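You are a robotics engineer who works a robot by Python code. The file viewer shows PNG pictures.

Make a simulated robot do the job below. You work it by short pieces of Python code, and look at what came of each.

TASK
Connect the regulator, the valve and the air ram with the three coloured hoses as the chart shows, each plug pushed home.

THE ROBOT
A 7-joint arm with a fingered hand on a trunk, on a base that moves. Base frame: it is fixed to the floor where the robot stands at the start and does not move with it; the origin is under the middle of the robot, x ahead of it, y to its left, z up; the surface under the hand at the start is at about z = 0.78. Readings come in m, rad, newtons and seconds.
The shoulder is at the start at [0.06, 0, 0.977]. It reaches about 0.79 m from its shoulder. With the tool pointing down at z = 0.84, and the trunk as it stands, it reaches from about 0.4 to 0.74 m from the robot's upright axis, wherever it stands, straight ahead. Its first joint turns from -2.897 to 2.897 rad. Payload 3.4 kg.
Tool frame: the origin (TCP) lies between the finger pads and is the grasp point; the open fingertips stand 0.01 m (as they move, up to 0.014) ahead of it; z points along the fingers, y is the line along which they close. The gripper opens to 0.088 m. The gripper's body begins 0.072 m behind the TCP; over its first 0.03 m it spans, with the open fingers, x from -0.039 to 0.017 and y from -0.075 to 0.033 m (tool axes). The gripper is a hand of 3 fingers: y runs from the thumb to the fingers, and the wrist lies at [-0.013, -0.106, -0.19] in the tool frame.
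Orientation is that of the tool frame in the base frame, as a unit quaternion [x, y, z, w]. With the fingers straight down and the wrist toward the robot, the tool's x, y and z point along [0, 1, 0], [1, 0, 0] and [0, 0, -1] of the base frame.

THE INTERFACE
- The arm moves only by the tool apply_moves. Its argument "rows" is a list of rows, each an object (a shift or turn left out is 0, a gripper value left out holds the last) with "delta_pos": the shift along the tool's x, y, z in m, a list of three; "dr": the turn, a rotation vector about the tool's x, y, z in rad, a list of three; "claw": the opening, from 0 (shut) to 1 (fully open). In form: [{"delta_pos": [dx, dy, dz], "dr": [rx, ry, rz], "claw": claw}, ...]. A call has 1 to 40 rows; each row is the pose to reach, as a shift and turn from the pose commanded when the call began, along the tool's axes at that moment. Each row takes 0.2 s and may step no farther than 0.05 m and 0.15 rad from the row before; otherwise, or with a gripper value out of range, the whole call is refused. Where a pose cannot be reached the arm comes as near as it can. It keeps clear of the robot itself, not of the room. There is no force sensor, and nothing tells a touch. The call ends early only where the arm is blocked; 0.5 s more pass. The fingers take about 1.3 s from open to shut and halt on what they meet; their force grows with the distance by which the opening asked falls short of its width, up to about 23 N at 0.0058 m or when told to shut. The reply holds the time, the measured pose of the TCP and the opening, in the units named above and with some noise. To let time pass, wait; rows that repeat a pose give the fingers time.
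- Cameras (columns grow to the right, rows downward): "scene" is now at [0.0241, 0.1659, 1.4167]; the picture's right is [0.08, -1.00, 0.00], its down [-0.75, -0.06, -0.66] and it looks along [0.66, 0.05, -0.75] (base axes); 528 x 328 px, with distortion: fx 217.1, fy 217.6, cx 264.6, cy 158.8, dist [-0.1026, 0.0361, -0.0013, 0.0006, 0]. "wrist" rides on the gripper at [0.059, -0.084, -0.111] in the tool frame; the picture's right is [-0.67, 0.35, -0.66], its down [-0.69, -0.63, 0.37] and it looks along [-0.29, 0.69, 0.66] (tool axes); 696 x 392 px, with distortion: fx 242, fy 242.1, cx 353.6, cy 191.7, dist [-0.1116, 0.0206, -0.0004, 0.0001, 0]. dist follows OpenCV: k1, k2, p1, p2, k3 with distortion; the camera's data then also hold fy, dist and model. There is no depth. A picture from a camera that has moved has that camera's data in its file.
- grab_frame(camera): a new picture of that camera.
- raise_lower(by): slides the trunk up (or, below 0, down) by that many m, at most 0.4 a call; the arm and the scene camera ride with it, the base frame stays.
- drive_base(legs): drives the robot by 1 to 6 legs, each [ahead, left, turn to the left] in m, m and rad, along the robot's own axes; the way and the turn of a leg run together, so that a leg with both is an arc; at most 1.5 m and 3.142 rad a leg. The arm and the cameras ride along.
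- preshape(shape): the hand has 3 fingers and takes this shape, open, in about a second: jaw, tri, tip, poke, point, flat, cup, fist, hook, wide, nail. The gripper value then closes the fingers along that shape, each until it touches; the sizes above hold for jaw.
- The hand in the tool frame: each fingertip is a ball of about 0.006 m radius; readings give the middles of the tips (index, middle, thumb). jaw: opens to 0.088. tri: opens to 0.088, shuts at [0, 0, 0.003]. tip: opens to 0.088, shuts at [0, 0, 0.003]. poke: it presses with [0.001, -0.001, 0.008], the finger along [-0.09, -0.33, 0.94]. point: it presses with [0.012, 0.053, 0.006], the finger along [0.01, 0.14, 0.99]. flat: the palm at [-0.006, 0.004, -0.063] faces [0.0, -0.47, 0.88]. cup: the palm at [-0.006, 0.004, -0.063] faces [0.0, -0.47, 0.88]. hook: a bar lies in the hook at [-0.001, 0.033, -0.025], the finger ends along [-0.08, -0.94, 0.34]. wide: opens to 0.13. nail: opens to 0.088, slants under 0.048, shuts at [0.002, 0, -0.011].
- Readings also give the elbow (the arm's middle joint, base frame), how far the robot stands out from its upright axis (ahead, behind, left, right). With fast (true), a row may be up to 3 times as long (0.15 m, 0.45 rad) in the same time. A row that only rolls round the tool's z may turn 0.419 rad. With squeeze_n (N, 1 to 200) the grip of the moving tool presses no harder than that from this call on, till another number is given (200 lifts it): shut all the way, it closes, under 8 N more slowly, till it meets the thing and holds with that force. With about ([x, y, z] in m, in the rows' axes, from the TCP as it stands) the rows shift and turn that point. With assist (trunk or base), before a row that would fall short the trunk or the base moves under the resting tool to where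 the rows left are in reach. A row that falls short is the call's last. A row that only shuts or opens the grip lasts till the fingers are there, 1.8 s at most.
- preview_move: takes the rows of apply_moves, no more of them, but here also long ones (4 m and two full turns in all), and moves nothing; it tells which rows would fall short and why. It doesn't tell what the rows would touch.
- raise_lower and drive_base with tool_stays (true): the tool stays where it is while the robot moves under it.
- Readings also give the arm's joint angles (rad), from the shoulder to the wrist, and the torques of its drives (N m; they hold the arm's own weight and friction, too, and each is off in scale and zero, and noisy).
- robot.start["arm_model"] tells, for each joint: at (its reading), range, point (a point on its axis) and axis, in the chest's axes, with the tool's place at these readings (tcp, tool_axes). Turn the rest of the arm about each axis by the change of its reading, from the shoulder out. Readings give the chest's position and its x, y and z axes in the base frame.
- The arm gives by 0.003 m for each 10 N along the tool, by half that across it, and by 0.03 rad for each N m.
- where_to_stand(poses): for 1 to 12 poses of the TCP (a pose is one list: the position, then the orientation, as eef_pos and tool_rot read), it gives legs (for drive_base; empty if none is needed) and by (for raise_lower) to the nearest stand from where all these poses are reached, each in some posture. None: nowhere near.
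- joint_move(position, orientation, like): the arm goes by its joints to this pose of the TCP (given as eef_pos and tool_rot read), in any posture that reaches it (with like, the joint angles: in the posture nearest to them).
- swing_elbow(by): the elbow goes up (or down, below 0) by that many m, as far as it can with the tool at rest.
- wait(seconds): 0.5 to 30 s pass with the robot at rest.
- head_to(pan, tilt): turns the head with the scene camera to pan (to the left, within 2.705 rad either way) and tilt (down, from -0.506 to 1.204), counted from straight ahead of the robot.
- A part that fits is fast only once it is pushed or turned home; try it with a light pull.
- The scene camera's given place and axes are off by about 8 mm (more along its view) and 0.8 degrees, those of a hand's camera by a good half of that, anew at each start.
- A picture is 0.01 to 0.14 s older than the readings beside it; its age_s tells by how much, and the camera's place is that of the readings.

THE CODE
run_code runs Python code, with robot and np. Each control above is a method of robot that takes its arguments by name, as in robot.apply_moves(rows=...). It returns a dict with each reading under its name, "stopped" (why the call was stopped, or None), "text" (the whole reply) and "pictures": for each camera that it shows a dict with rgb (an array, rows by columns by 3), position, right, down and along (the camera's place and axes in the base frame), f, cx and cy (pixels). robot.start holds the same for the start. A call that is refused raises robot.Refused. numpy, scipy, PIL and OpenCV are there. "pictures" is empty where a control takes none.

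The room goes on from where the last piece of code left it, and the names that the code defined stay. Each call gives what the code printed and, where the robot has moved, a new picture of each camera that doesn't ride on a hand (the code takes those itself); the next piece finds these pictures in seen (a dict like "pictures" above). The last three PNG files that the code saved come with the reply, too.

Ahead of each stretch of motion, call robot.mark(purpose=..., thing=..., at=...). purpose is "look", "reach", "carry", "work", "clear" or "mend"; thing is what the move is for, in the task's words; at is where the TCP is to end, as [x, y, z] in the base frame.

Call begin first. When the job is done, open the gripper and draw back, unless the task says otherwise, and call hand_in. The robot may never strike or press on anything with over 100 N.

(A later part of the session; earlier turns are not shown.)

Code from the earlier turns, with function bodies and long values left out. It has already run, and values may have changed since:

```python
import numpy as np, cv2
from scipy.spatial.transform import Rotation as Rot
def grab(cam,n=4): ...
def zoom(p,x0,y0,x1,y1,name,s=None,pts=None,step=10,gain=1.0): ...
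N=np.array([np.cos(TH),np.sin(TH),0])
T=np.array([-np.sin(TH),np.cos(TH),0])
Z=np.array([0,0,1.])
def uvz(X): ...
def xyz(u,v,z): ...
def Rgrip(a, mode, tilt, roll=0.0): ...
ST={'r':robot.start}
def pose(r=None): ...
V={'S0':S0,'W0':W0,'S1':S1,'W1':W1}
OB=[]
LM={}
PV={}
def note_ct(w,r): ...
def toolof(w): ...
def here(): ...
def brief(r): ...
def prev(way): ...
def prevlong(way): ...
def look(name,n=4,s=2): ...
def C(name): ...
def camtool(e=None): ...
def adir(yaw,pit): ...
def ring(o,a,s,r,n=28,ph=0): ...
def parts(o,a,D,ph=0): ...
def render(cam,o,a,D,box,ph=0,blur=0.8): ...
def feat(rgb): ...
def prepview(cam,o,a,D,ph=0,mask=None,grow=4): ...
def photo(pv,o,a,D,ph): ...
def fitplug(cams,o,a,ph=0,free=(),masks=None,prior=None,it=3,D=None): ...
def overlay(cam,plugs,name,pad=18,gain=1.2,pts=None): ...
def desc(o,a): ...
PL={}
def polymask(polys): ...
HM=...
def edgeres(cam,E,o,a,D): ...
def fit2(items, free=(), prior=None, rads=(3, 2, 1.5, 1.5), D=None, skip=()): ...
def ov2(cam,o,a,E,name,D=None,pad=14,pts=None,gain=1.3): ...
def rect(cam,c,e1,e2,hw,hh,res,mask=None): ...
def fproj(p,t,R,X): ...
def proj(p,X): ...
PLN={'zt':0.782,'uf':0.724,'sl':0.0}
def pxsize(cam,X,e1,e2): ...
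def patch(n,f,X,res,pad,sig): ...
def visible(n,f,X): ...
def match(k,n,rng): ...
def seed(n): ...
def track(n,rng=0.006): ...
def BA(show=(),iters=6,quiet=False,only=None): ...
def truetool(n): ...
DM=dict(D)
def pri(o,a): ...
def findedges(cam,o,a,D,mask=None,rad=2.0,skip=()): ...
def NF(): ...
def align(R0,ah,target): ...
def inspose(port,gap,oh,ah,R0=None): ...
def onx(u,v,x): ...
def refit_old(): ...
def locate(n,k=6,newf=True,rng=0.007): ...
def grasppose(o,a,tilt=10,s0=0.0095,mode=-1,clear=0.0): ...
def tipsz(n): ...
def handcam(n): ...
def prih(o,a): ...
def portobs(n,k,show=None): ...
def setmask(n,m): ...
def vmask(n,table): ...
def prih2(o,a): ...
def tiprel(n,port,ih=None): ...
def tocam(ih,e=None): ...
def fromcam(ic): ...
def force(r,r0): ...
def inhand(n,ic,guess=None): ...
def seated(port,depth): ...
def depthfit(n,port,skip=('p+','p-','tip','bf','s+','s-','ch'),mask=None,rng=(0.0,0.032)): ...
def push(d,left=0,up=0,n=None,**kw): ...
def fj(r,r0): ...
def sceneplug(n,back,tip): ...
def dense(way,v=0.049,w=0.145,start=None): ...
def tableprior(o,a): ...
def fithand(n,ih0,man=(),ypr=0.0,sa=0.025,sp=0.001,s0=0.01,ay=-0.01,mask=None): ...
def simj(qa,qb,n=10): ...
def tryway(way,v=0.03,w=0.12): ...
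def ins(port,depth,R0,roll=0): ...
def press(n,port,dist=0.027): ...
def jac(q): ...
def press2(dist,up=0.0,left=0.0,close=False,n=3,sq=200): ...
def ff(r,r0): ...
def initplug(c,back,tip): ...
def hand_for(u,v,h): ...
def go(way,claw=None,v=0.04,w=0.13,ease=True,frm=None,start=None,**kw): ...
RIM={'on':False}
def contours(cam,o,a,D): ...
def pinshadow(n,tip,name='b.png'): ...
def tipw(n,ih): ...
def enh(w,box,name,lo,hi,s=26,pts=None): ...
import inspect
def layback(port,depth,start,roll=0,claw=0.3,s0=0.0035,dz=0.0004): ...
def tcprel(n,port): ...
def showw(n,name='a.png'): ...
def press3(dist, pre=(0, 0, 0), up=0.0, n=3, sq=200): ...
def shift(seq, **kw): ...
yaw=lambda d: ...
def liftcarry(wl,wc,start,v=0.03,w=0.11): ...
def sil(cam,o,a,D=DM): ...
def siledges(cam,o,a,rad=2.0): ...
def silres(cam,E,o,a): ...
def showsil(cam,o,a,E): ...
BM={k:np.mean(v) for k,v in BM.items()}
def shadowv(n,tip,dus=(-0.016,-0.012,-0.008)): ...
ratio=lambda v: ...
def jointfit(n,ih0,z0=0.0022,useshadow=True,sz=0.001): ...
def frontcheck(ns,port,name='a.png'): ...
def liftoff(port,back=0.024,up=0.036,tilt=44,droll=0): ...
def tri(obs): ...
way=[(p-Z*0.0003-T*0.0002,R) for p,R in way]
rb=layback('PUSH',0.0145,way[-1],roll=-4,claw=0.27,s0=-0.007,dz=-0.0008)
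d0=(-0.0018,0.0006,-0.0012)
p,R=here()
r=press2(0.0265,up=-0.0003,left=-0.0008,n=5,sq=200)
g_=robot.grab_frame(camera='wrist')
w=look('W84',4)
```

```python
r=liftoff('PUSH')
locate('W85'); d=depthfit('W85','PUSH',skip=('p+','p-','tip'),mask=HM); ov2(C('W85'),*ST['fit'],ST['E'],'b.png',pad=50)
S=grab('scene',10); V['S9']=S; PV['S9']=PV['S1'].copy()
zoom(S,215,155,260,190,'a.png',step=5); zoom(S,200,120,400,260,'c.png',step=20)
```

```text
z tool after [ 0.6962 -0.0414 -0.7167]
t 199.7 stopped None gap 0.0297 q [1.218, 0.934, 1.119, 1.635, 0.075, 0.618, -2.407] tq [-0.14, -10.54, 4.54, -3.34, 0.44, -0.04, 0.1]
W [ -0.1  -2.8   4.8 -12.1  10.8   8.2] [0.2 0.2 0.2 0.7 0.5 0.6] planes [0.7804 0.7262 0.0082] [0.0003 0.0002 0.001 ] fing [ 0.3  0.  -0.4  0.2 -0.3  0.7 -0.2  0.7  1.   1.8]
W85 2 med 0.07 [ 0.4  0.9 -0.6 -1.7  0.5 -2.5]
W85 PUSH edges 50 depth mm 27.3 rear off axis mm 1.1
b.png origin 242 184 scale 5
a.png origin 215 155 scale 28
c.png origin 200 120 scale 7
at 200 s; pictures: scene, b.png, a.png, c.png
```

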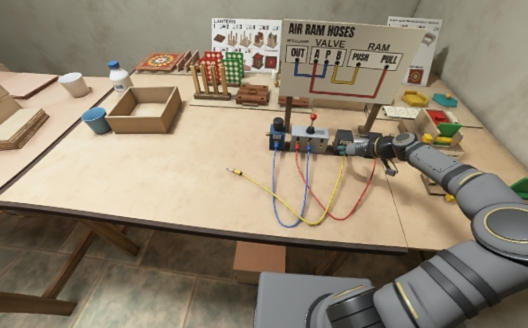

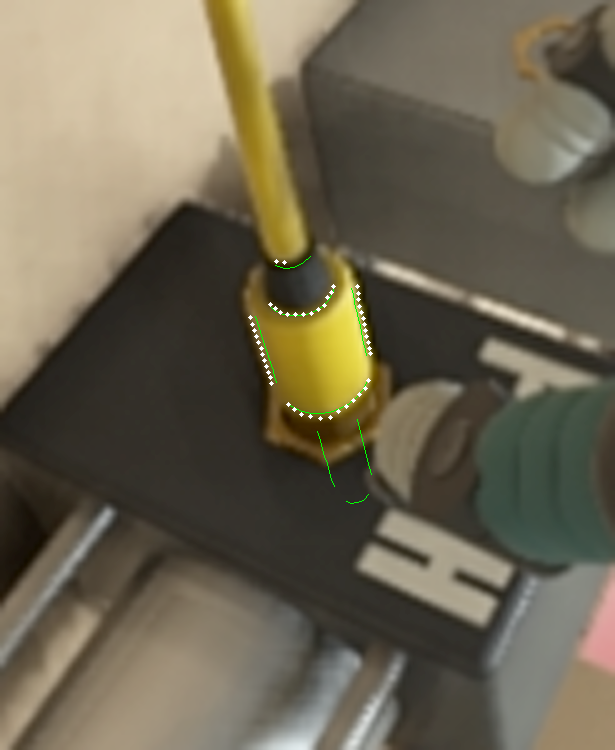

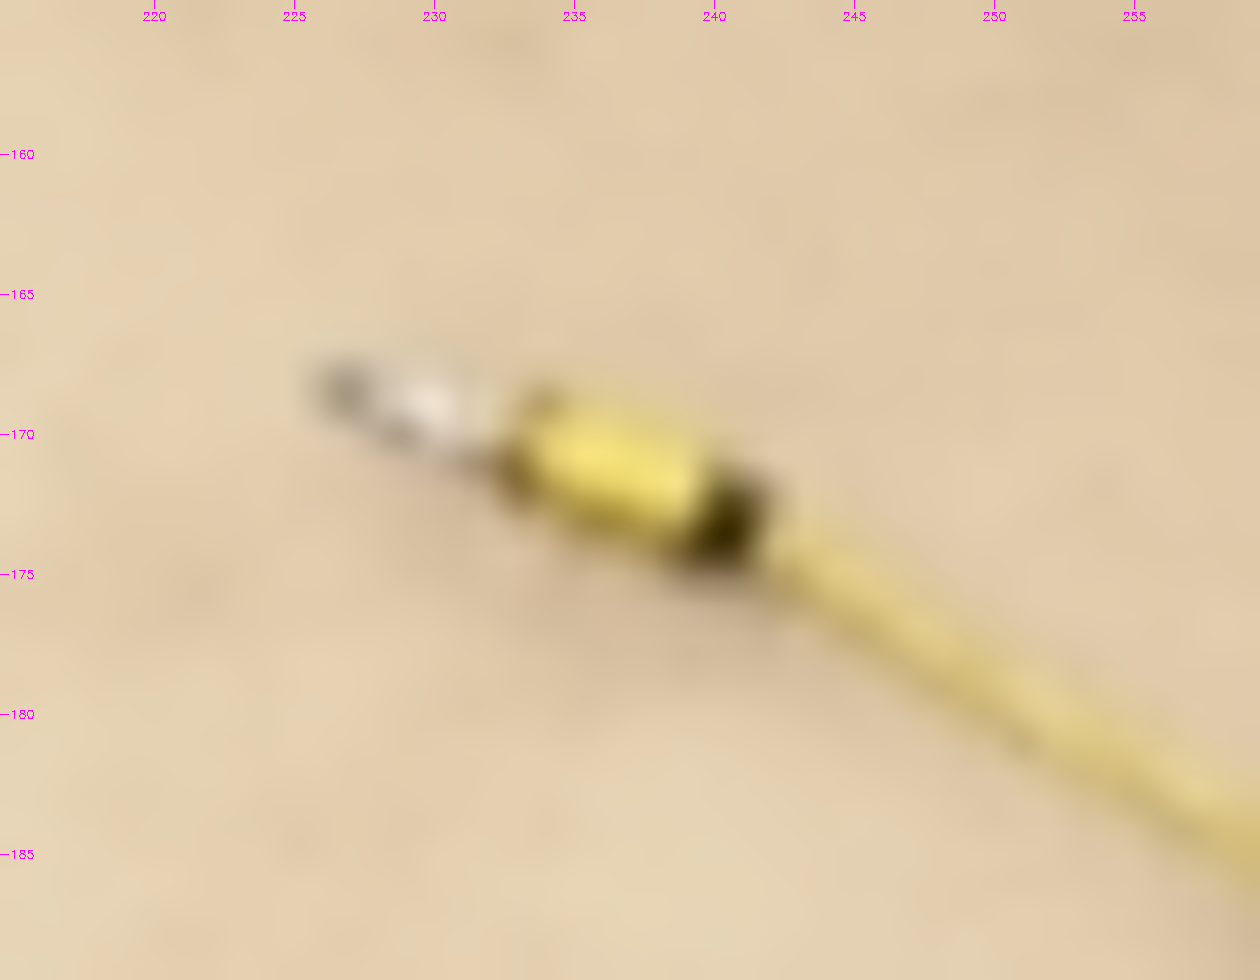

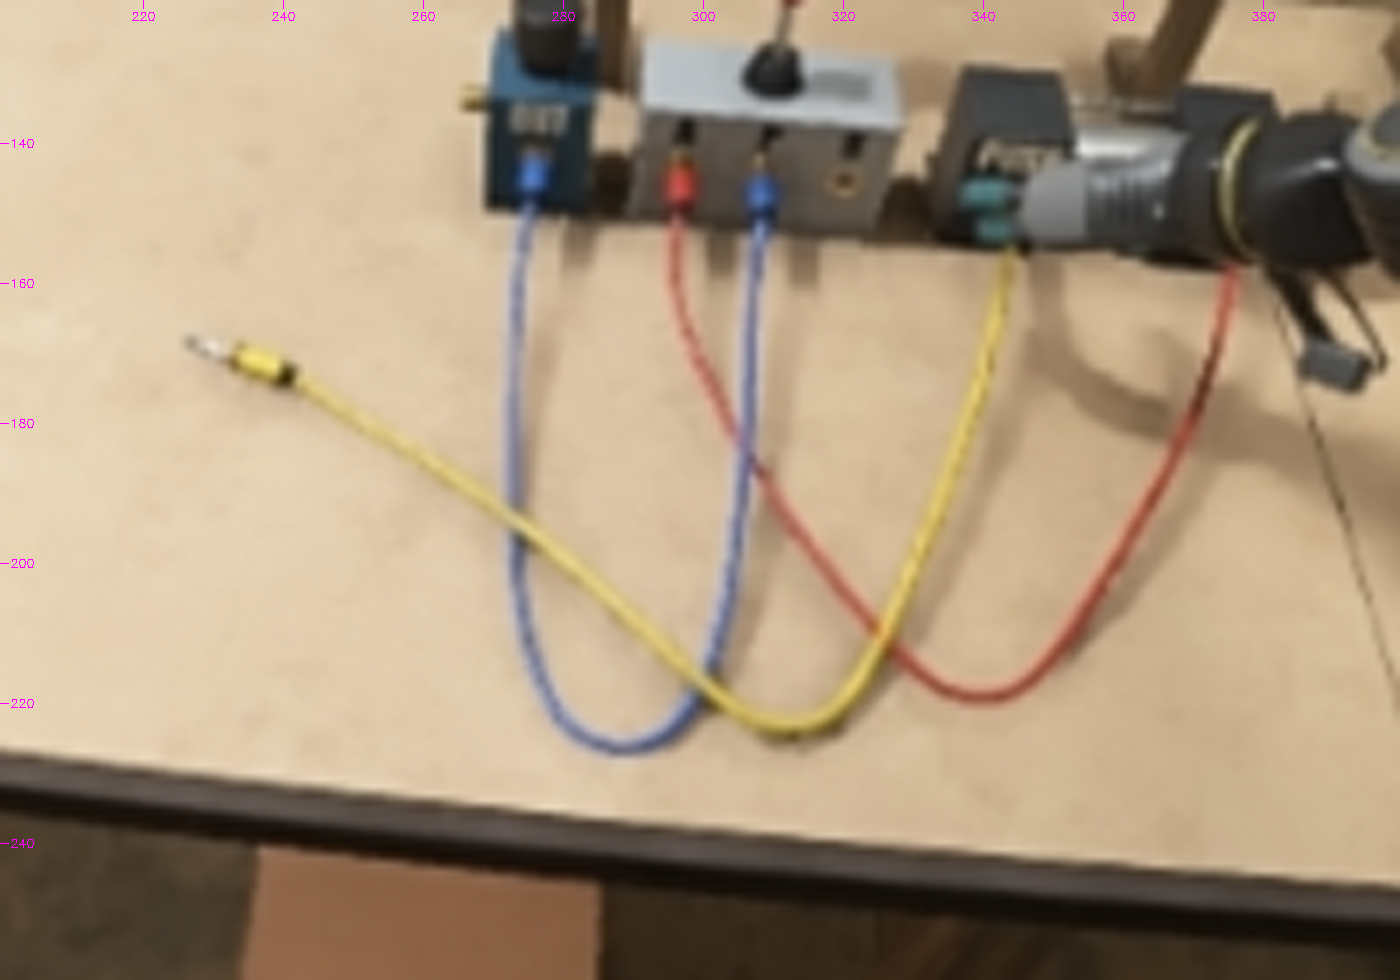

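```python
o,a=sceneplug('S9',(241.8,173.6),(225.8,168.0)); PL['y1']=(o,a)
p0,R0=truetool('W85')
for tilt,roll in ((10,0),(14,0),(10,-5)):
    g,Rg=grasppose(o,a,tilt=tilt,s0=0.0105,clear=0.001); Rg=Rot.from_rotvec(a*np.radians(roll)).as_matrix()@Rg
    wr=uvz(g+Rg@np.array([-0.013,-0.106,-0.19])); sh=uvz(np.array(ST['r']['chest position']))+np.array([0.06,0,0]); print(tilt,roll,wr,np.linalg.norm(wr-sh))
    w2=(xyz(0.63,-0.48,0.905),Rgrip(yaw(3),-1,24)); w3=(xyz(0.59,-0.30,0.895),Rgrip(yaw(35),-1,14)); w4=(g+Z*0.06,Rg)
    prevlong([w2,w3,w4,(g,Rg)])
```

```text
len 0.06858056848754472
o [ 0.5939 -0.1424  0.7894] yaw 71.4 pitch -1.9
10 0 [ 0.6911 -0.1859  0.9804] 0.5985497998837702
would fall short: row 3, 4 (row 3: the arm is stretched; short by 0.033 m and 0.122 rad; no clear posture reaches the last pose from here; it does with the base 0.1 m ahead and 0.0 to the left; it does with the tool turned by [0.052, -0.506, -0.087] rad about the base axes; with assist the robot looks for a place from which the rows are in reach)
fingertips at the last pose, as now bent (base frame): [[0.577, 0.119, 0.784], [0.576, 0.132, 0.788], [0.62, 0.128, 0.786]]
14 0 [ 0.6868 -0.1986  0.9788] 0.5893563221467698
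would fall short: row 3, 4 (row 3: the arm is stretched; short by 0.023 m and 0.087 rad; no clear posture reaches the last pose from here; it does with the base 0.1 m ahead and 0.0 to the left; it does with the tool turned by [0.052, -0.506, -0.122] rad about the base axes; with assist the robot looks for a place from which the rows are in reach)
fingertips at the last pose, as now bent (base frame): [[0.577, 0.119, 0.784], [0.576, 0.132, 0.789], [0.619, 0.128, 0.786]]
10 -5 [ 0.6752 -0.1803  0.9889] 0.5868410696570824
would fall short: row 3, 4 (row 3: the arm is stretched; short by 0.021 m and 0.087 rad; no clear posture reaches the last pose from here; it does with the base 0.1 m ahead and 0.0 to the left; it does with the tool turned by [0.209, -0.157, -0.017] rad about the base axes; with assist the robot looks for a place from which the rows are in reach)
fingertips at the last pose, as now bent (base frame): [[0.578, 0.119, 0.782], [0.576, 0.132, 0.786], [0.62, 0.128, 0.788]]
at 200 s; pictures: scene
```

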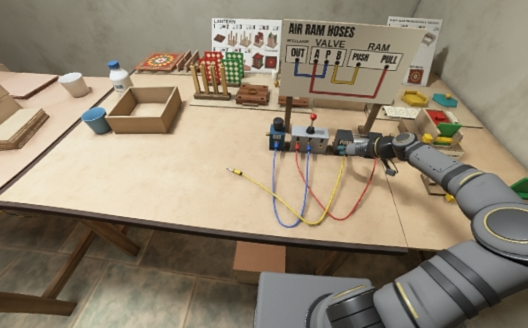

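```python
ST['thing']='yellow hose, second plug'
def grasp2(o,a,tilt=12,roll=-2,s0=0.0105,clear=0.001):
    ah=a*[1,1,0]; ah/=np.linalg.norm(ah); R=Rgrip(ah,-1,tilt,roll); g=o+a*s0-R[:,2]*0.003
    low=min((R@np.array(t))[2] for t in ([0.0048,0.019,0.003],[-0.009,0.019,0.003],[0.0003,-0.020,0.0025]))
    g[2]=PLN['zt']+0.0058-low+clear; return g,R
g,Rg=grasp2(o,a)
robot.mark(purpose='reach',thing=ST['thing'],at=list(map(float,g)))
r=robot.drive_base(legs=[[0.0,0.12,0.0]]); ST['r']=r; print(r['text'])
locate('W86'); p0,R0=truetool('W86'); print(uvz(p0))
w2=(xyz(0.635,-0.36,0.90),Rgrip(yaw(5),-1,26)); w3=(xyz(0.605,-0.24,0.89),Rgrip(yaw(38),-1,15)); w4=(g+Z*0.055,Rg)
print(tryway([w2,w3,w4],v=0.04,w=0.13))
ihx=(np.array([0.0105,-0.001,-0.001]),np.array([-0.966,0,0.259]))
prevlong([w2,w3,w4,(g,Rg),(g+Z*0.07,Rg),(xyz(0.61,-0.33,0.87),Rgrip(yaw(20),-1,13)),inspose('B',0.033,*ihx,R0=Rgrip(N,-1,15,-6)),inspose('B',-0.02,*ihx,R0=Rgrip(N,-1,15,-6))])
```

```text
clock: 201.2
eef_pos: [0.7798, -0.0927, 0.8657]
tool_rot: [-0.212, 0.901, 0.046, 0.377]
finger_gap: 0.0296
shape: jaw
fingertips: [[0.0047, 0.0216, 0.0028], [-0.0093, 0.0211, 0.0037], [-0.0005, -0.0218, 0.0028]]
joint angles: [1.218, 0.934, 1.119, 1.637, 0.075, 0.618, -2.407]
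joint torques: [0.29, -10.5, 4.87, -2.94, 0.44, -0.12, 0.07]
elbow: [0.4422, -0.3611, 1.1186]
trunk travel left (down, up): [-0.45, 0.14]
robot x, y, heading: [0.2165, -0.253, 0.434]
stands out: [0.602, 0.277, 0.264, 0.279]
chest position: [0.2126, -0.256, 0.9767]
chest axes: [[0.9075, 0.42, 0.0002], [-0.42, 0.9075, -0.0002], [-0.0003, 0.0001, 1.0]]
head pan, tilt: [0.082, 0.852]
W [ -0.1  -2.8   4.8 -12.1  10.7   8.1] [0.2 0.2 0.2 0.7 0.5 0.6] planes [0.7804 0.7262 0.0085] [0.0003 0.0002 0.001 ] fing [ 0.3  0.  -0.4  0.2 -0.3  0.7 -0.2  0.7  0.9  1.8]
W86 7 med 0.21 [ 0.4 -1.   0.7  0.4 -1.3 -0.5]
[ 0.6731 -0.4062  0.8658]
(12, 'every row is in reach')
every row is in reach
fingertips at the last pose, as now bent (base frame): [[0.803, -0.093, 0.826], [0.815, -0.087, 0.83], [0.825, -0.13, 0.832]]
at 201 s; pictures: scene
```

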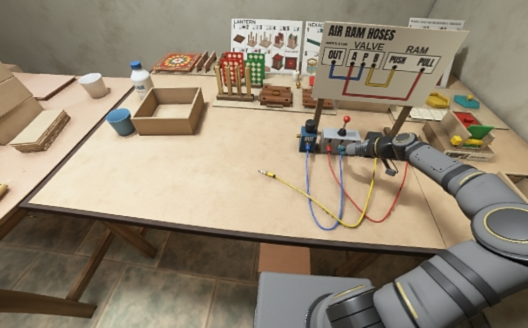

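```python
showw('W86','c.png')
robot.mark(purpose='reach',thing=ST['thing'],at=list(map(float,g)))
r=go([w2,w3,w4],claw=0.32,v=0.04,w=0.13,frm='W86')
locate('W87'); showw('W87','b.png')
RIM['on']=False
O,A,D,Es,s,cov=fit2([(o,a,[(C('W87'),HM)])],prior=tableprior,rads=(6,4,3,2,1.5),skip=('p+',))
print(desc(O[0],A[0]),np.sqrt(np.diag(cov)).round(2),len(Es[0][0])); ov2(C('W87'),O[0],A[0],Es[0][0],'a.png',pad=25)
```

```text
t 204.1 stopped None gap 0.0277 q [0.126, 1.187, 0.951, 0.803, -0.288, 1.733, -2.363] tq [-0.05, -13.82, 3.25, -3.21, 0.42, 0.23, 0.03]
12 rows; tips [[0.0048, 0.0195, 0.0024], [-0.0092, 0.0204, 0.0026], [0.0003, -0.0204, 0.0024]]
W [ -0.1  -2.7   4.9 -12.   10.7   8.1] [0.2 0.2 0.2 0.7 0.5 0.6] planes [0.7804 0.7262 0.0082] [0.0003 0.0002 0.001 ] fing [ 0.3 -0.1 -0.4  0.1 -0.3  0.6 -0.3  0.6  0.9  1.7]
W87 33 med 0.10 [-0.5  0.9  0.2 -0.2  3.  -0.9]
true tool [ 0.5961 -0.1346  0.8464] err mm [-0.8 -1.6 -0.4] deg [-0.14  0.52 -0.1 ]
o [ 0.5945 -0.1443  0.7892] yaw 72.8 pitch -2.9 [0.74 0.65 1.34 0.6  1.21] 55
a.png origin 244 205 scale 8
at 204 s; pictures: scene, c.png, b.png, a.png
```

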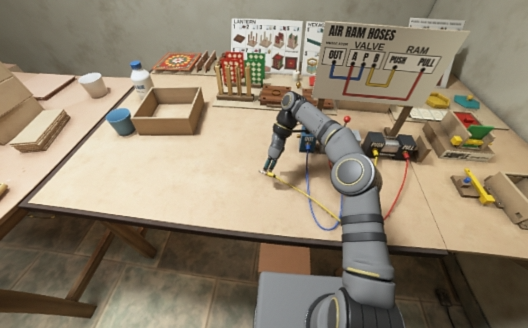

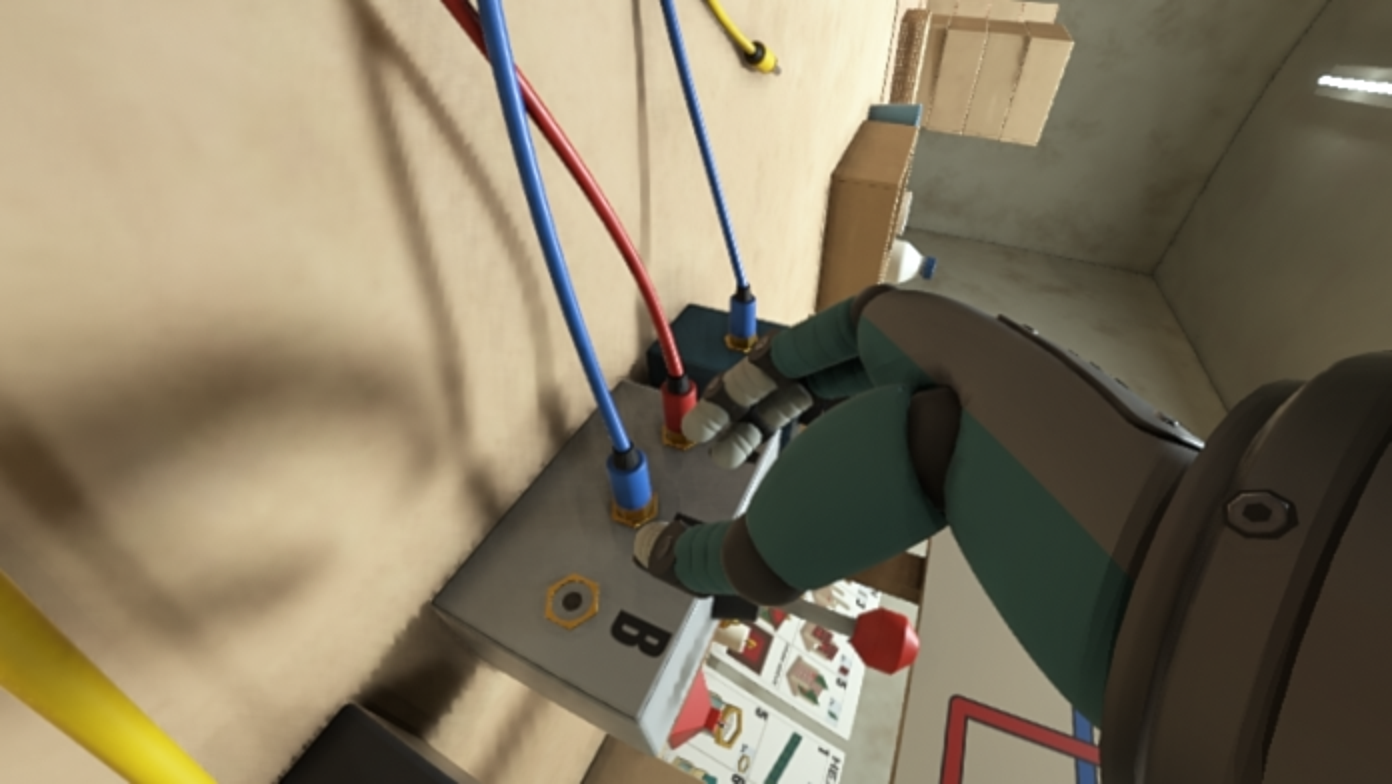

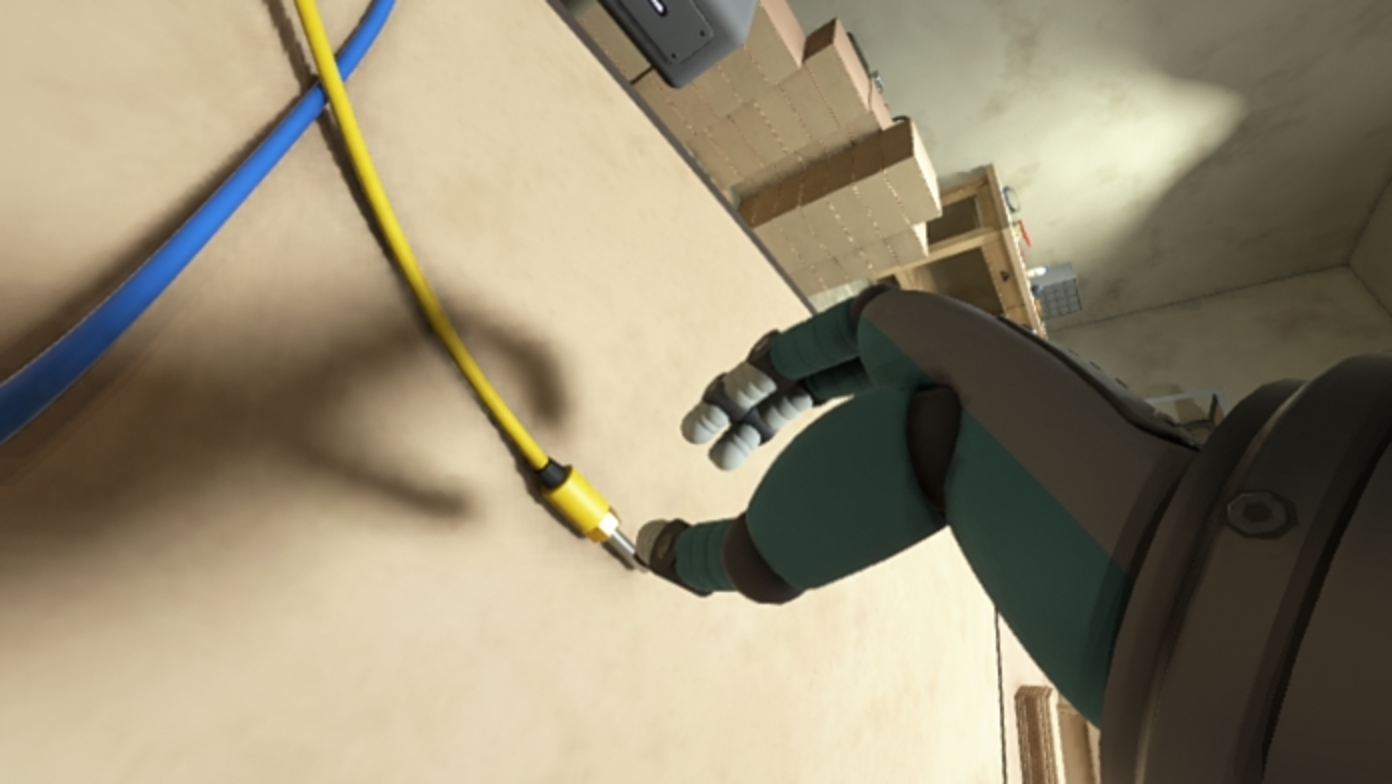

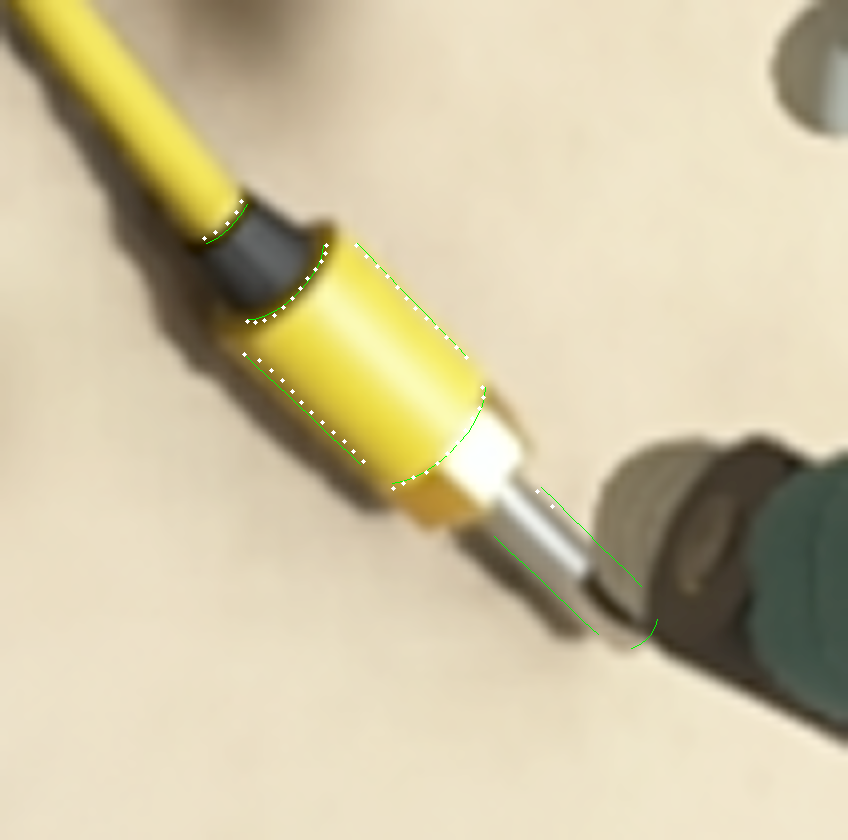

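```python
o2,a2=O[0],A[0]; a2=yaw(72.3)*np.cos(0.045)-Z*np.sin(0.045)
g,Rg=grasp2(o2,a2,tilt=11.5,roll=-1.5,s0=0.011); print(uvz(g))
robot.mark(purpose='reach',thing=ST['thing'],at=list(map(float,g)))
r=go([(g,Rg)],claw=0.31,v=0.018,w=0.06,frm='W87')
locate('W88'); print(tipsz('W88'))
O,A,D,Es,s,cov=fit2([(o2,a2,[(C('W87'),HM),(C('W88'),HM)])],prior=tableprior,rads=(4,3,2,1.5),skip=('p+',)); print(desc(O[0],A[0]),np.sqrt(np.diag(cov)).round(2),[len(e) for e in Es[0]])
p,R=truetool('W88'); IHpre=(R.T@(O[0]-p),R.T@A[0]); print(IHpre)
ov2(C('W88'),O[0],A[0],Es[0][1],'a.png',pad=30)
```

```text
[ 0.5976 -0.1344  0.7916]
t 205.4 stopped None gap 0.027 q [0.106, 1.279, 0.913, 0.798, -0.319, 1.656, -2.421] tq [0.71, -14.0, 3.15, -2.68, 0.41, 0.16, 0.02]
4 rows; tips [[0.0048, 0.0195, 0.0024], [-0.0092, 0.0204, 0.0026], [0.0003, -0.0204, 0.0024]]
W [ -0.   -2.7   4.9 -11.9  10.7   8.2] [0.2 0.2 0.2 0.7 0.5 0.6] planes [0.7805 0.7262 0.0085] [0.0003 0.0002 0.001 ] fing [ 0.2 -0.1 -0.4  0.1 -0.3  0.6 -0.3  0.6  0.9  1.6]
W88 18 med 0.08 [ 0.3  0.4  0.1 -0.9  0.3  2.1]
true tool [ 0.5978 -0.1317  0.7923] err mm [0.2 2.6 0.6] deg [ 0.21 -0.1  -0.1 ]
[8.0, 10.6, 9.9]
o [ 0.5947 -0.1448  0.7899] yaw 72.6 pitch -4.1 [0.28 0.22 0.39 0.33 0.49] [57, 40]
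(array([ 0.0136, -0.001 , -0.0004]), array([-0.9621,  0.0097,  0.2724]))
a.png origin 289 185 scale 6
at 205 s; pictures: scene, a.png
```

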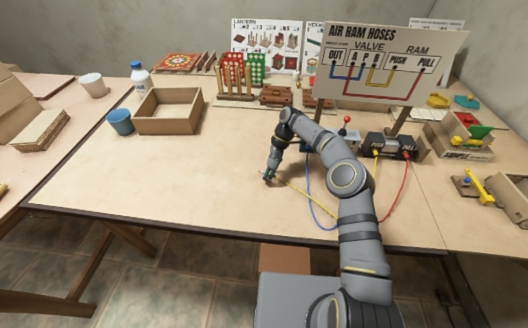

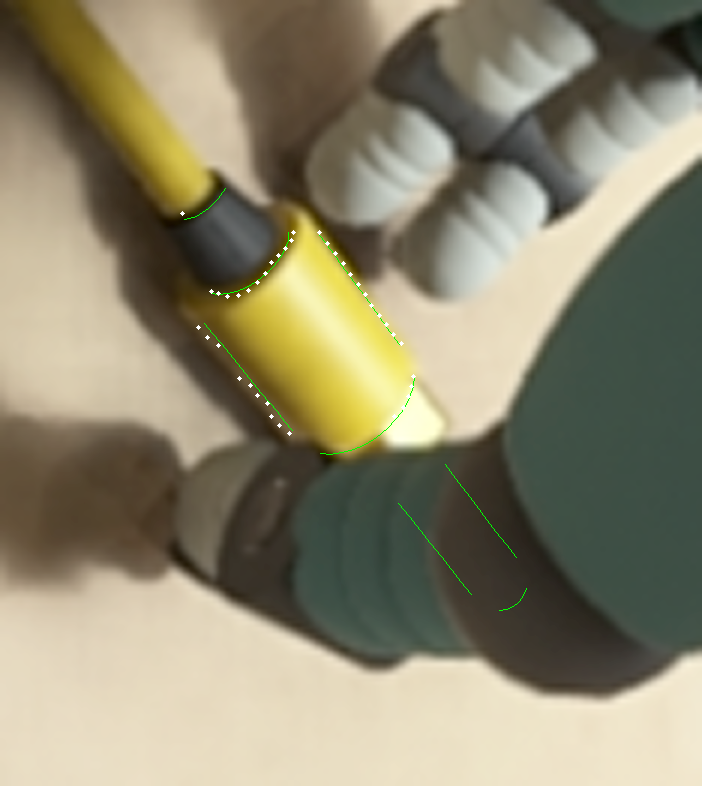

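```python
ob,ab=O[0],A[0]
d0=(-0.003*np.cos(np.radians(72.6)),-0.003*np.sin(np.radians(72.6)),-0.0013)
r=shift([(d0,0.26),(d0,0.0)],squeeze_n=12)
locate('W89'); print(tipsz('W89'))
p,R=truetool('W89'); IHpre=(R.T@(ob-p),R.T@ab); print(IHpre)
f=np.array(r['fingertips']); yc=((f[0,1]*0.64+f[1,1]*0.36)+f[2,1])/2; print('yc',yc)
IH=fithand('W89',IHpre,ypr=yc); IC=tocam(IH); zoom(V['W89'],300,200,420,330,'b.png',gain=1.3)
```

```text
t 206.7 stopped None gap 0.0169 q [0.112, 1.279, 0.911, 0.801, -0.321, 1.656, -2.424] tq [0.14, -13.86, 3.01, -2.63, 0.34, 0.01, 0.02]
[[0.0044, 0.0128, 0.0022], [-0.0088, 0.0142, 0.002], [0.0006, -0.009, 0.0016]]
W [ -0.1  -2.6   4.9 -11.9  10.7   8.2] [0.2 0.1 0.2 0.7 0.5 0.6] planes [0.7805 0.7262 0.0082] [0.0003 0.0002 0.001 ] fing [ 0.2 -0.1 -0.4  0.  -0.3  0.6 -0.3  0.6  0.8  1.6]
W89 19 med 0.08 [-0.3  0.3  0.1  0.7  1.3  0.8]
[6.9, 9.7, 8.9]
(array([ 0.0106,  0.0001, -0.0013]), array([-0.9623,  0.0101,  0.272 ]))
yc 0.002152000000000001
[ 0.0103  0.002  -0.0011] [-0.9772 -0.0027  0.2122] tip [-0.0466  0.0018  0.0113] [0.52 0.69 0.9  0.93 1.66]
a.png origin 311 201 scale 8
b.png origin 300 200 scale 7
at 207 s; pictures: scene, a.png, b.png
```

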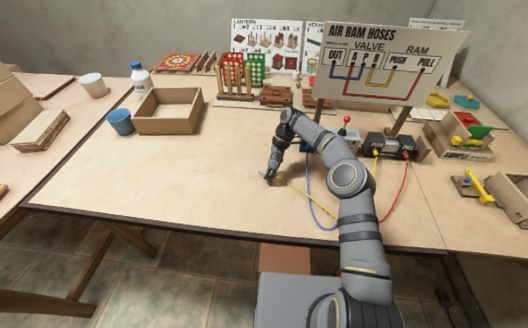

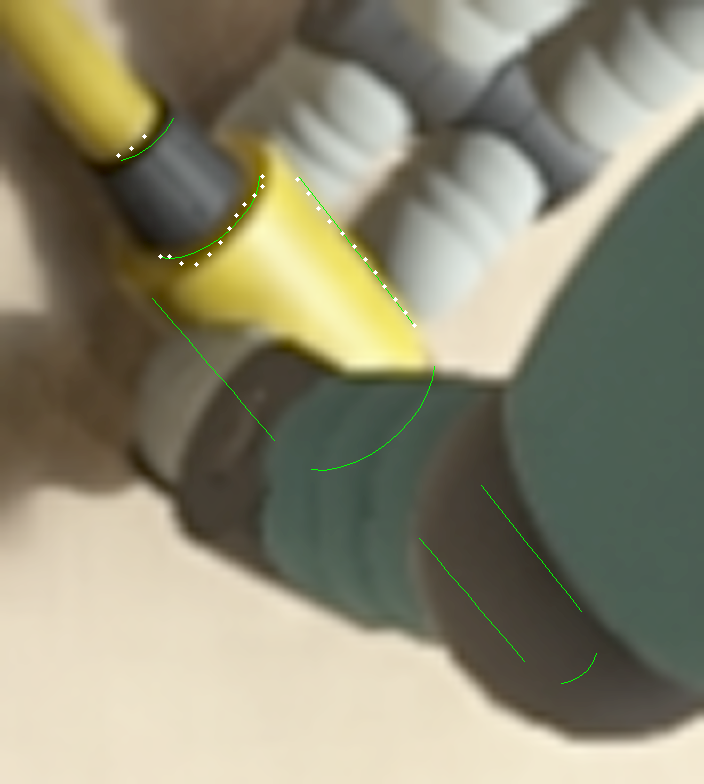

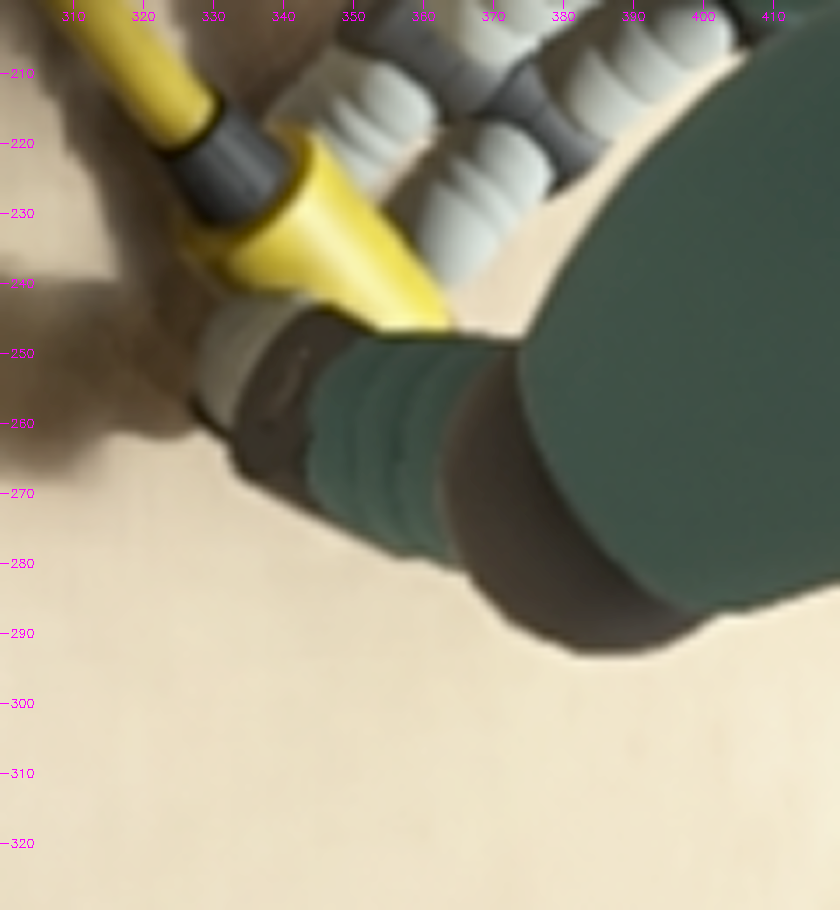

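```python
ST['thing']='yellow hose plug to valve port B'
IH=(IH[0],np.array([-0.972,0.0,0.235])/np.linalg.norm([-0.972,0.0,0.235])); IC=tocam(IH)
p0,R0=truetool('W89'); RB=Rgrip(N,-1,13.5,-5); pe,Re=inspose('B',0.033,*IH,R0=RB); print(uvz(pe))
wl=[(p0+Z*0.002,R0),(p0+Z*0.005,R0),(p0+Z*0.012,R0)]
wc=[(p0+Z*0.045-T*0.04+N*0.012,Rgrip(yaw(60),-1,12,-3)),(xyz(0.63,-0.28,0.866),Rgrip(yaw(34),-1,13,-4)),(xyz(0.64,-0.385,0.866),Rgrip(yaw(10),-1,13.5,-5)),(xyz(0.641,-0.433,0.85),Rgrip(yaw(2),-1,13.5,-5)),(pe,Re)]
prevlong(wc+[ins('B',0.02,RB)])
r=liftcarry(wl,wc,(p0,R0),v=0.03,w=0.11)
locate('W90',k=12); showw('W90','b.png'); portobs('W90','B'); zoom(V['W90'],300,200,420,330,'a.png',gain=1.3)
```

```text
[ 0.6448 -0.439   0.8319]
every row is in reach
fingertips at the last pose, as now bent (base frame): [[0.808, -0.101, 0.827], [0.819, -0.095, 0.831], [0.82, -0.12, 0.832]]
17 every row is in reach
t 210.5 stopped None gap 0.0161 q [0.897, 0.981, 0.826, 1.197, -0.063, 1.152, -1.977] tq [0.16, -12.58, 3.44, -3.53, 0.43, 0.0, 0.05]
[[0.0048, 0.013, 0.0024], [-0.0088, 0.0142, 0.002], [0.001, -0.0088, 0.0006]]
W [ -0.   -2.6   4.9 -11.8  10.7   8.2] [0.2 0.1 0.2 0.7 0.5 0.6] planes [0.7805 0.7262 0.0084] [0.0003 0.0002 0.001 ] fing [ 0.2 -0.1 -0.5  0.1 -0.4  0.6 -0.3  0.6  0.8  1.6]
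W90 9 med 0.09 [ 0.   1.1  0.3  1.9  1.  -0.6]
true tool [ 0.6454 -0.4412  0.8316] err mm [ 0.5 -2.2 -0.3] deg [ 0.1  -0.2   0.23]
a.png origin 300 200 scale 7
at 211 s; pictures: scene, b.png, a.png
```

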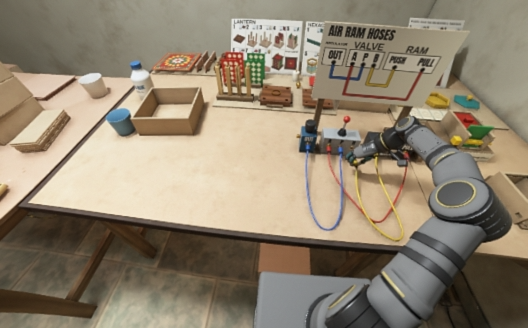

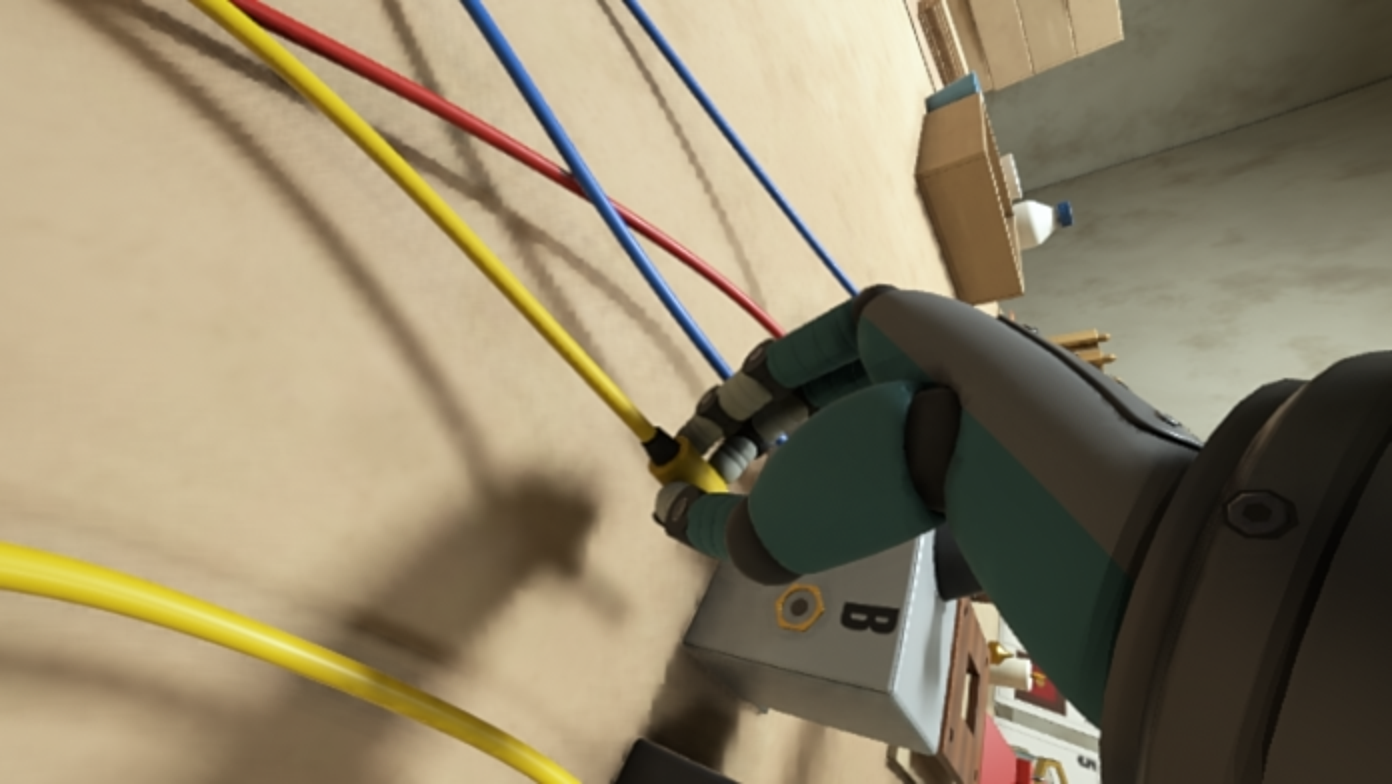

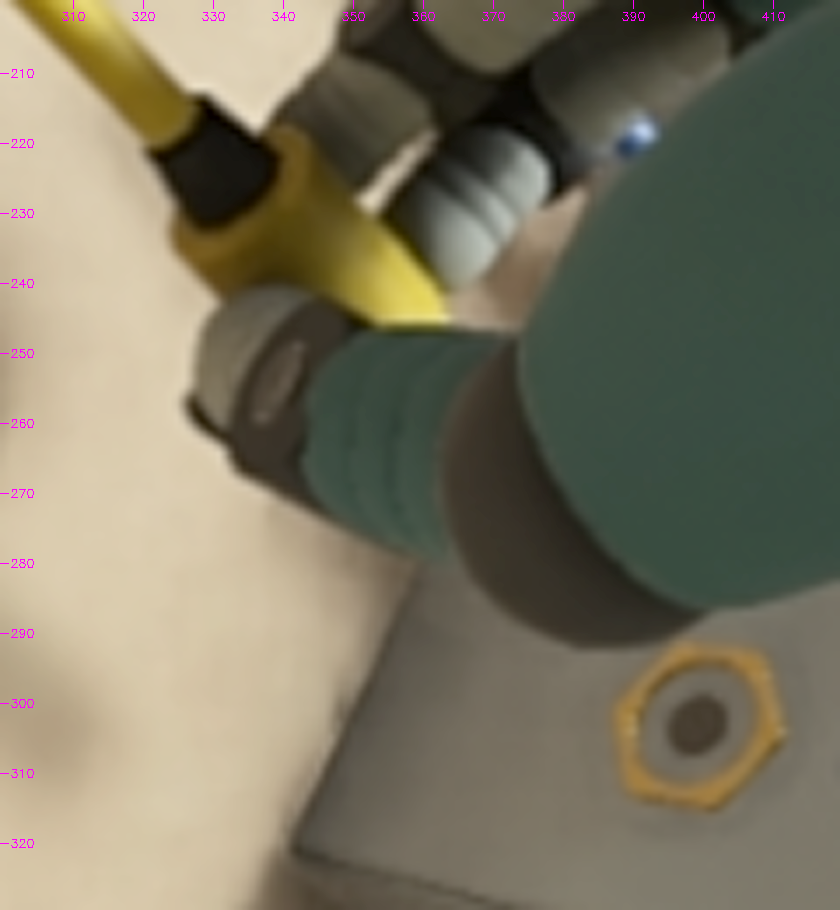

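```python
g_=V['W90']['rgb'].astype(float).mean(-1)[295:312,391:408]; yy,xx=np.mgrid[295:312,391:408]; wgt=np.clip((np.median(g_)-8-g_)/(np.median(g_)-8-g_.min()),0,0.8); uv=np.array([(wgt*xx).sum(),(wgt*yy).sum()])/wgt.sum(); print(uv,proj(C('W90'),LM['B']))
OB[:]=[o for o in OB if not(o[0]=='W90' and o[1]=='B')]; OB.append(('W90','B',*uv,0.15)); BA(only=['W90'],iters=4); print(proj(C('W90'),LM['B']),uvz(LM['B']))
t0=jointfit('W90',fromcam(IC),z0=0.0012,useshadow=False); tiprel('W90','B',t0)
t=jointfit('W90',fromcam(IC),z0=0.0012); tip=tiprel('W90','B',t); pinshadow('W90',tip,'c.png'); print('expected ratio',ratio(uvz(tip)[1]))
```

```text
[399.0256 302.8294] [399.2371 303.0102]
W [ -0.   -2.6   4.9 -11.8  10.7   8.2] [0.2 0.1 0.2 0.7 0.5 0.6] planes [0.7805 0.7262 0.0084] [0.0003 0.0002 0.001 ] fing [ 0.2 -0.1 -0.5  0.1 -0.4  0.6 -0.3  0.6  0.8  1.6]
W90 10 med 0.08 [ 0.   1.   0.5  1.7  0.6 -0.6]
[399.0338 302.851 ] [ 0.7257 -0.4378  0.8304]
[ 0.0119  0.0009 -0.0009] [-0.9805  0.0374  0.1931] tip [-0.0451  0.0031  0.0103] sd [0.34 0.48 0.64 1.01 1.12] priors [-1.4 -0.2 -0.1 -0.3] rms 1.19
tip - port (in,left,up) mm [-34.   -0.8   1.8] axis yaw,pitch deg [2.6 2.5]
[ 0.0119  0.001  -0.0008] [-0.9805  0.0368  0.193 ] tip [-0.0452  0.0032  0.0104] sd [0.35 0.48 0.64 0.6  0.74] priors [-1.3 -0.1 -0.1 -0.4 -0.1] rms 1.3
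tip - port (in,left,up) mm [-34.   -0.8   1.7] axis yaw,pitch deg [2.6 2.5]
W90 tip [ 0.6917 -0.4383  0.8322] shadow offset mm [-31.0, -30.8, -30.8, -30.8] ratio -0.596
expected ratio -0.5941524068334572
at 211 s; pictures: a.png, c.png
```

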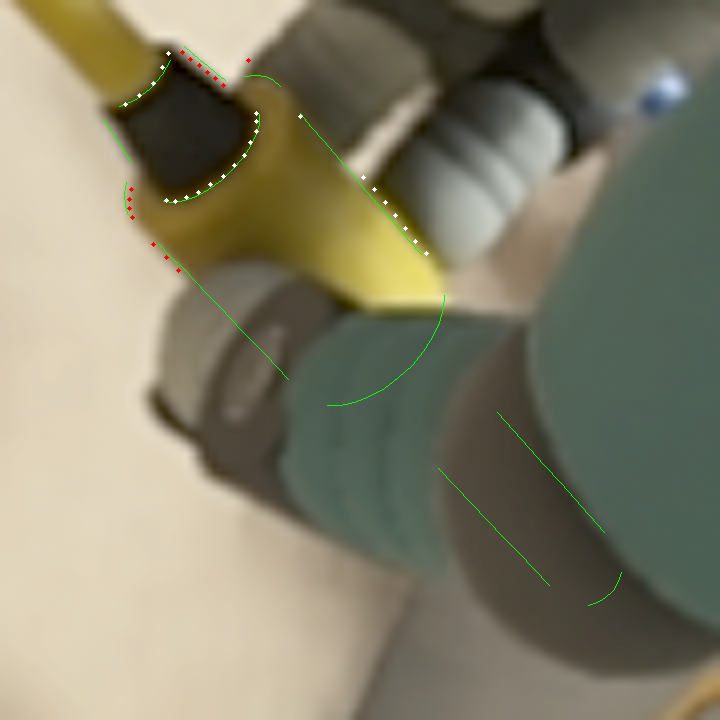

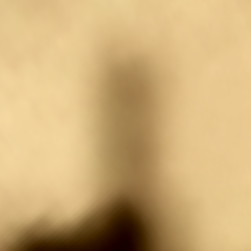

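```python
src=inspect.getsource(siledges).replace('>185','>165'); exec(src)
pw,Rw=way[-1]; pw=pw+Z*0.0003+T*0.0002; a78=Rw.T@NF(); tip78=Rw.T@(LM['PUSH']+NF()*0.0185-pw); o78=tip78-a78*DM['L']; print('ref',o78,a78)
c78=handcam('W78'); E78=siledges(c78,o78,a78); r78=silres(c78,E78,o78,a78)
BIAS={(e[0],e[2]):x for e,x in zip(E78,r78)}; BM0=dict(BM); BM={}
for e,x in zip(E78,r78): BM.setdefault(e[0],[]).append(x)
print({k:np.round(v,1) for k,v in BM.items()})
BM={**BM0,**{k:np.mean(v) for k,v in BM.items()}}
_se=siledges
def siledges(cam,o,a,rad=2.0): return [e for e in _se(cam,o,a,rad) if e[0]!='r-']
t0=jointfit('W90',t,z0=0.0012,useshadow=False); tiprel('W90','B',t0)
t1=jointfit('W90',t,z0=0.0012); tip=tiprel('W90','B',t1)
c=handcam('W90'); E=siledges(c,*t1); B2={}
for e,x in zip(E,silres(c,E,*t1)): B2.setdefault(e[0],[]).append(x)
print({k:np.round(v,1) for k,v in B2.items()})
```

```text
ref [ 0.0098 -0.0009 -0.0009] [-0.9727 -0.0654  0.2228]
{'s+': array([0.7, 0.8, 0.7]), 's-': array([-0.3,  0.1, -0.1,  0.5,  0.7,  0.6,  0.7]), 'cb': array([-0.9, -0.7, -0.3, -0.3, -0.2, -0.1,  0. ,  0. ,  0.2,  0.2,  0.3,
        0.4]), 'ch': array([0.5, 0.1, 0.5, 0.5, 0.2]), 'k+': array([-0.1, -0.2, -0.1, -0.1,  0. ,  0. ]), 'r+': array([ 0.1, -0.3, -0.4, -0.6, -0.8]), 'k-': array([-0.9, -0.9, -0.9])}
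[ 0.0119  0.0012 -0.0008] [-0.9838  0.0236  0.1776] tip [-0.0453  0.0025  0.0095] sd [0.26 0.43 0.57 0.78 0.86] priors [-1.3 -0.3 -0.4 -0.6] rms 0.58
tip - port (in,left,up) mm [-34.1  -1.3   2.7] axis yaw,pitch deg [1.9 3.4]
[ 0.0118  0.0014 -0.0006] [-0.9827  0.0286  0.1829] tip [-0.0453  0.003   0.0101] sd [0.25 0.36 0.49 0.48 0.62] priors [-1.   0.  -0.3 -0.5 -0.3] rms 0.61
tip - port (in,left,up) mm [-33.9  -0.9   2.2] axis yaw,pitch deg [2.1 3.1]
{'s+': array([0.8, 0.8, 0.9]), 's-': array([-0.4,  0.4,  0.6,  0.6,  0.6,  0.4,  0.4,  0.4]), 'cb': array([-0.5, -0.4, -0.1, -0.1,  0.2,  0.1,  0. , -0.1,  0.1,  0.2,  0.2,
        0.2]), 'ch': array([-0.4, -0.3,  0.2,  0.2,  0.5]), 'k+': array([ 0. , -0.2, -0.2,  0. ,  0.1,  0.2]), 'r+': array([ 0.2, -0.2, -0.4, -0.6, -0.8]), 'k-': array([-0.9, -1. , -0.9, -0.9, -0.8, -0.8])}
at 211 s; pictures: a.png
```

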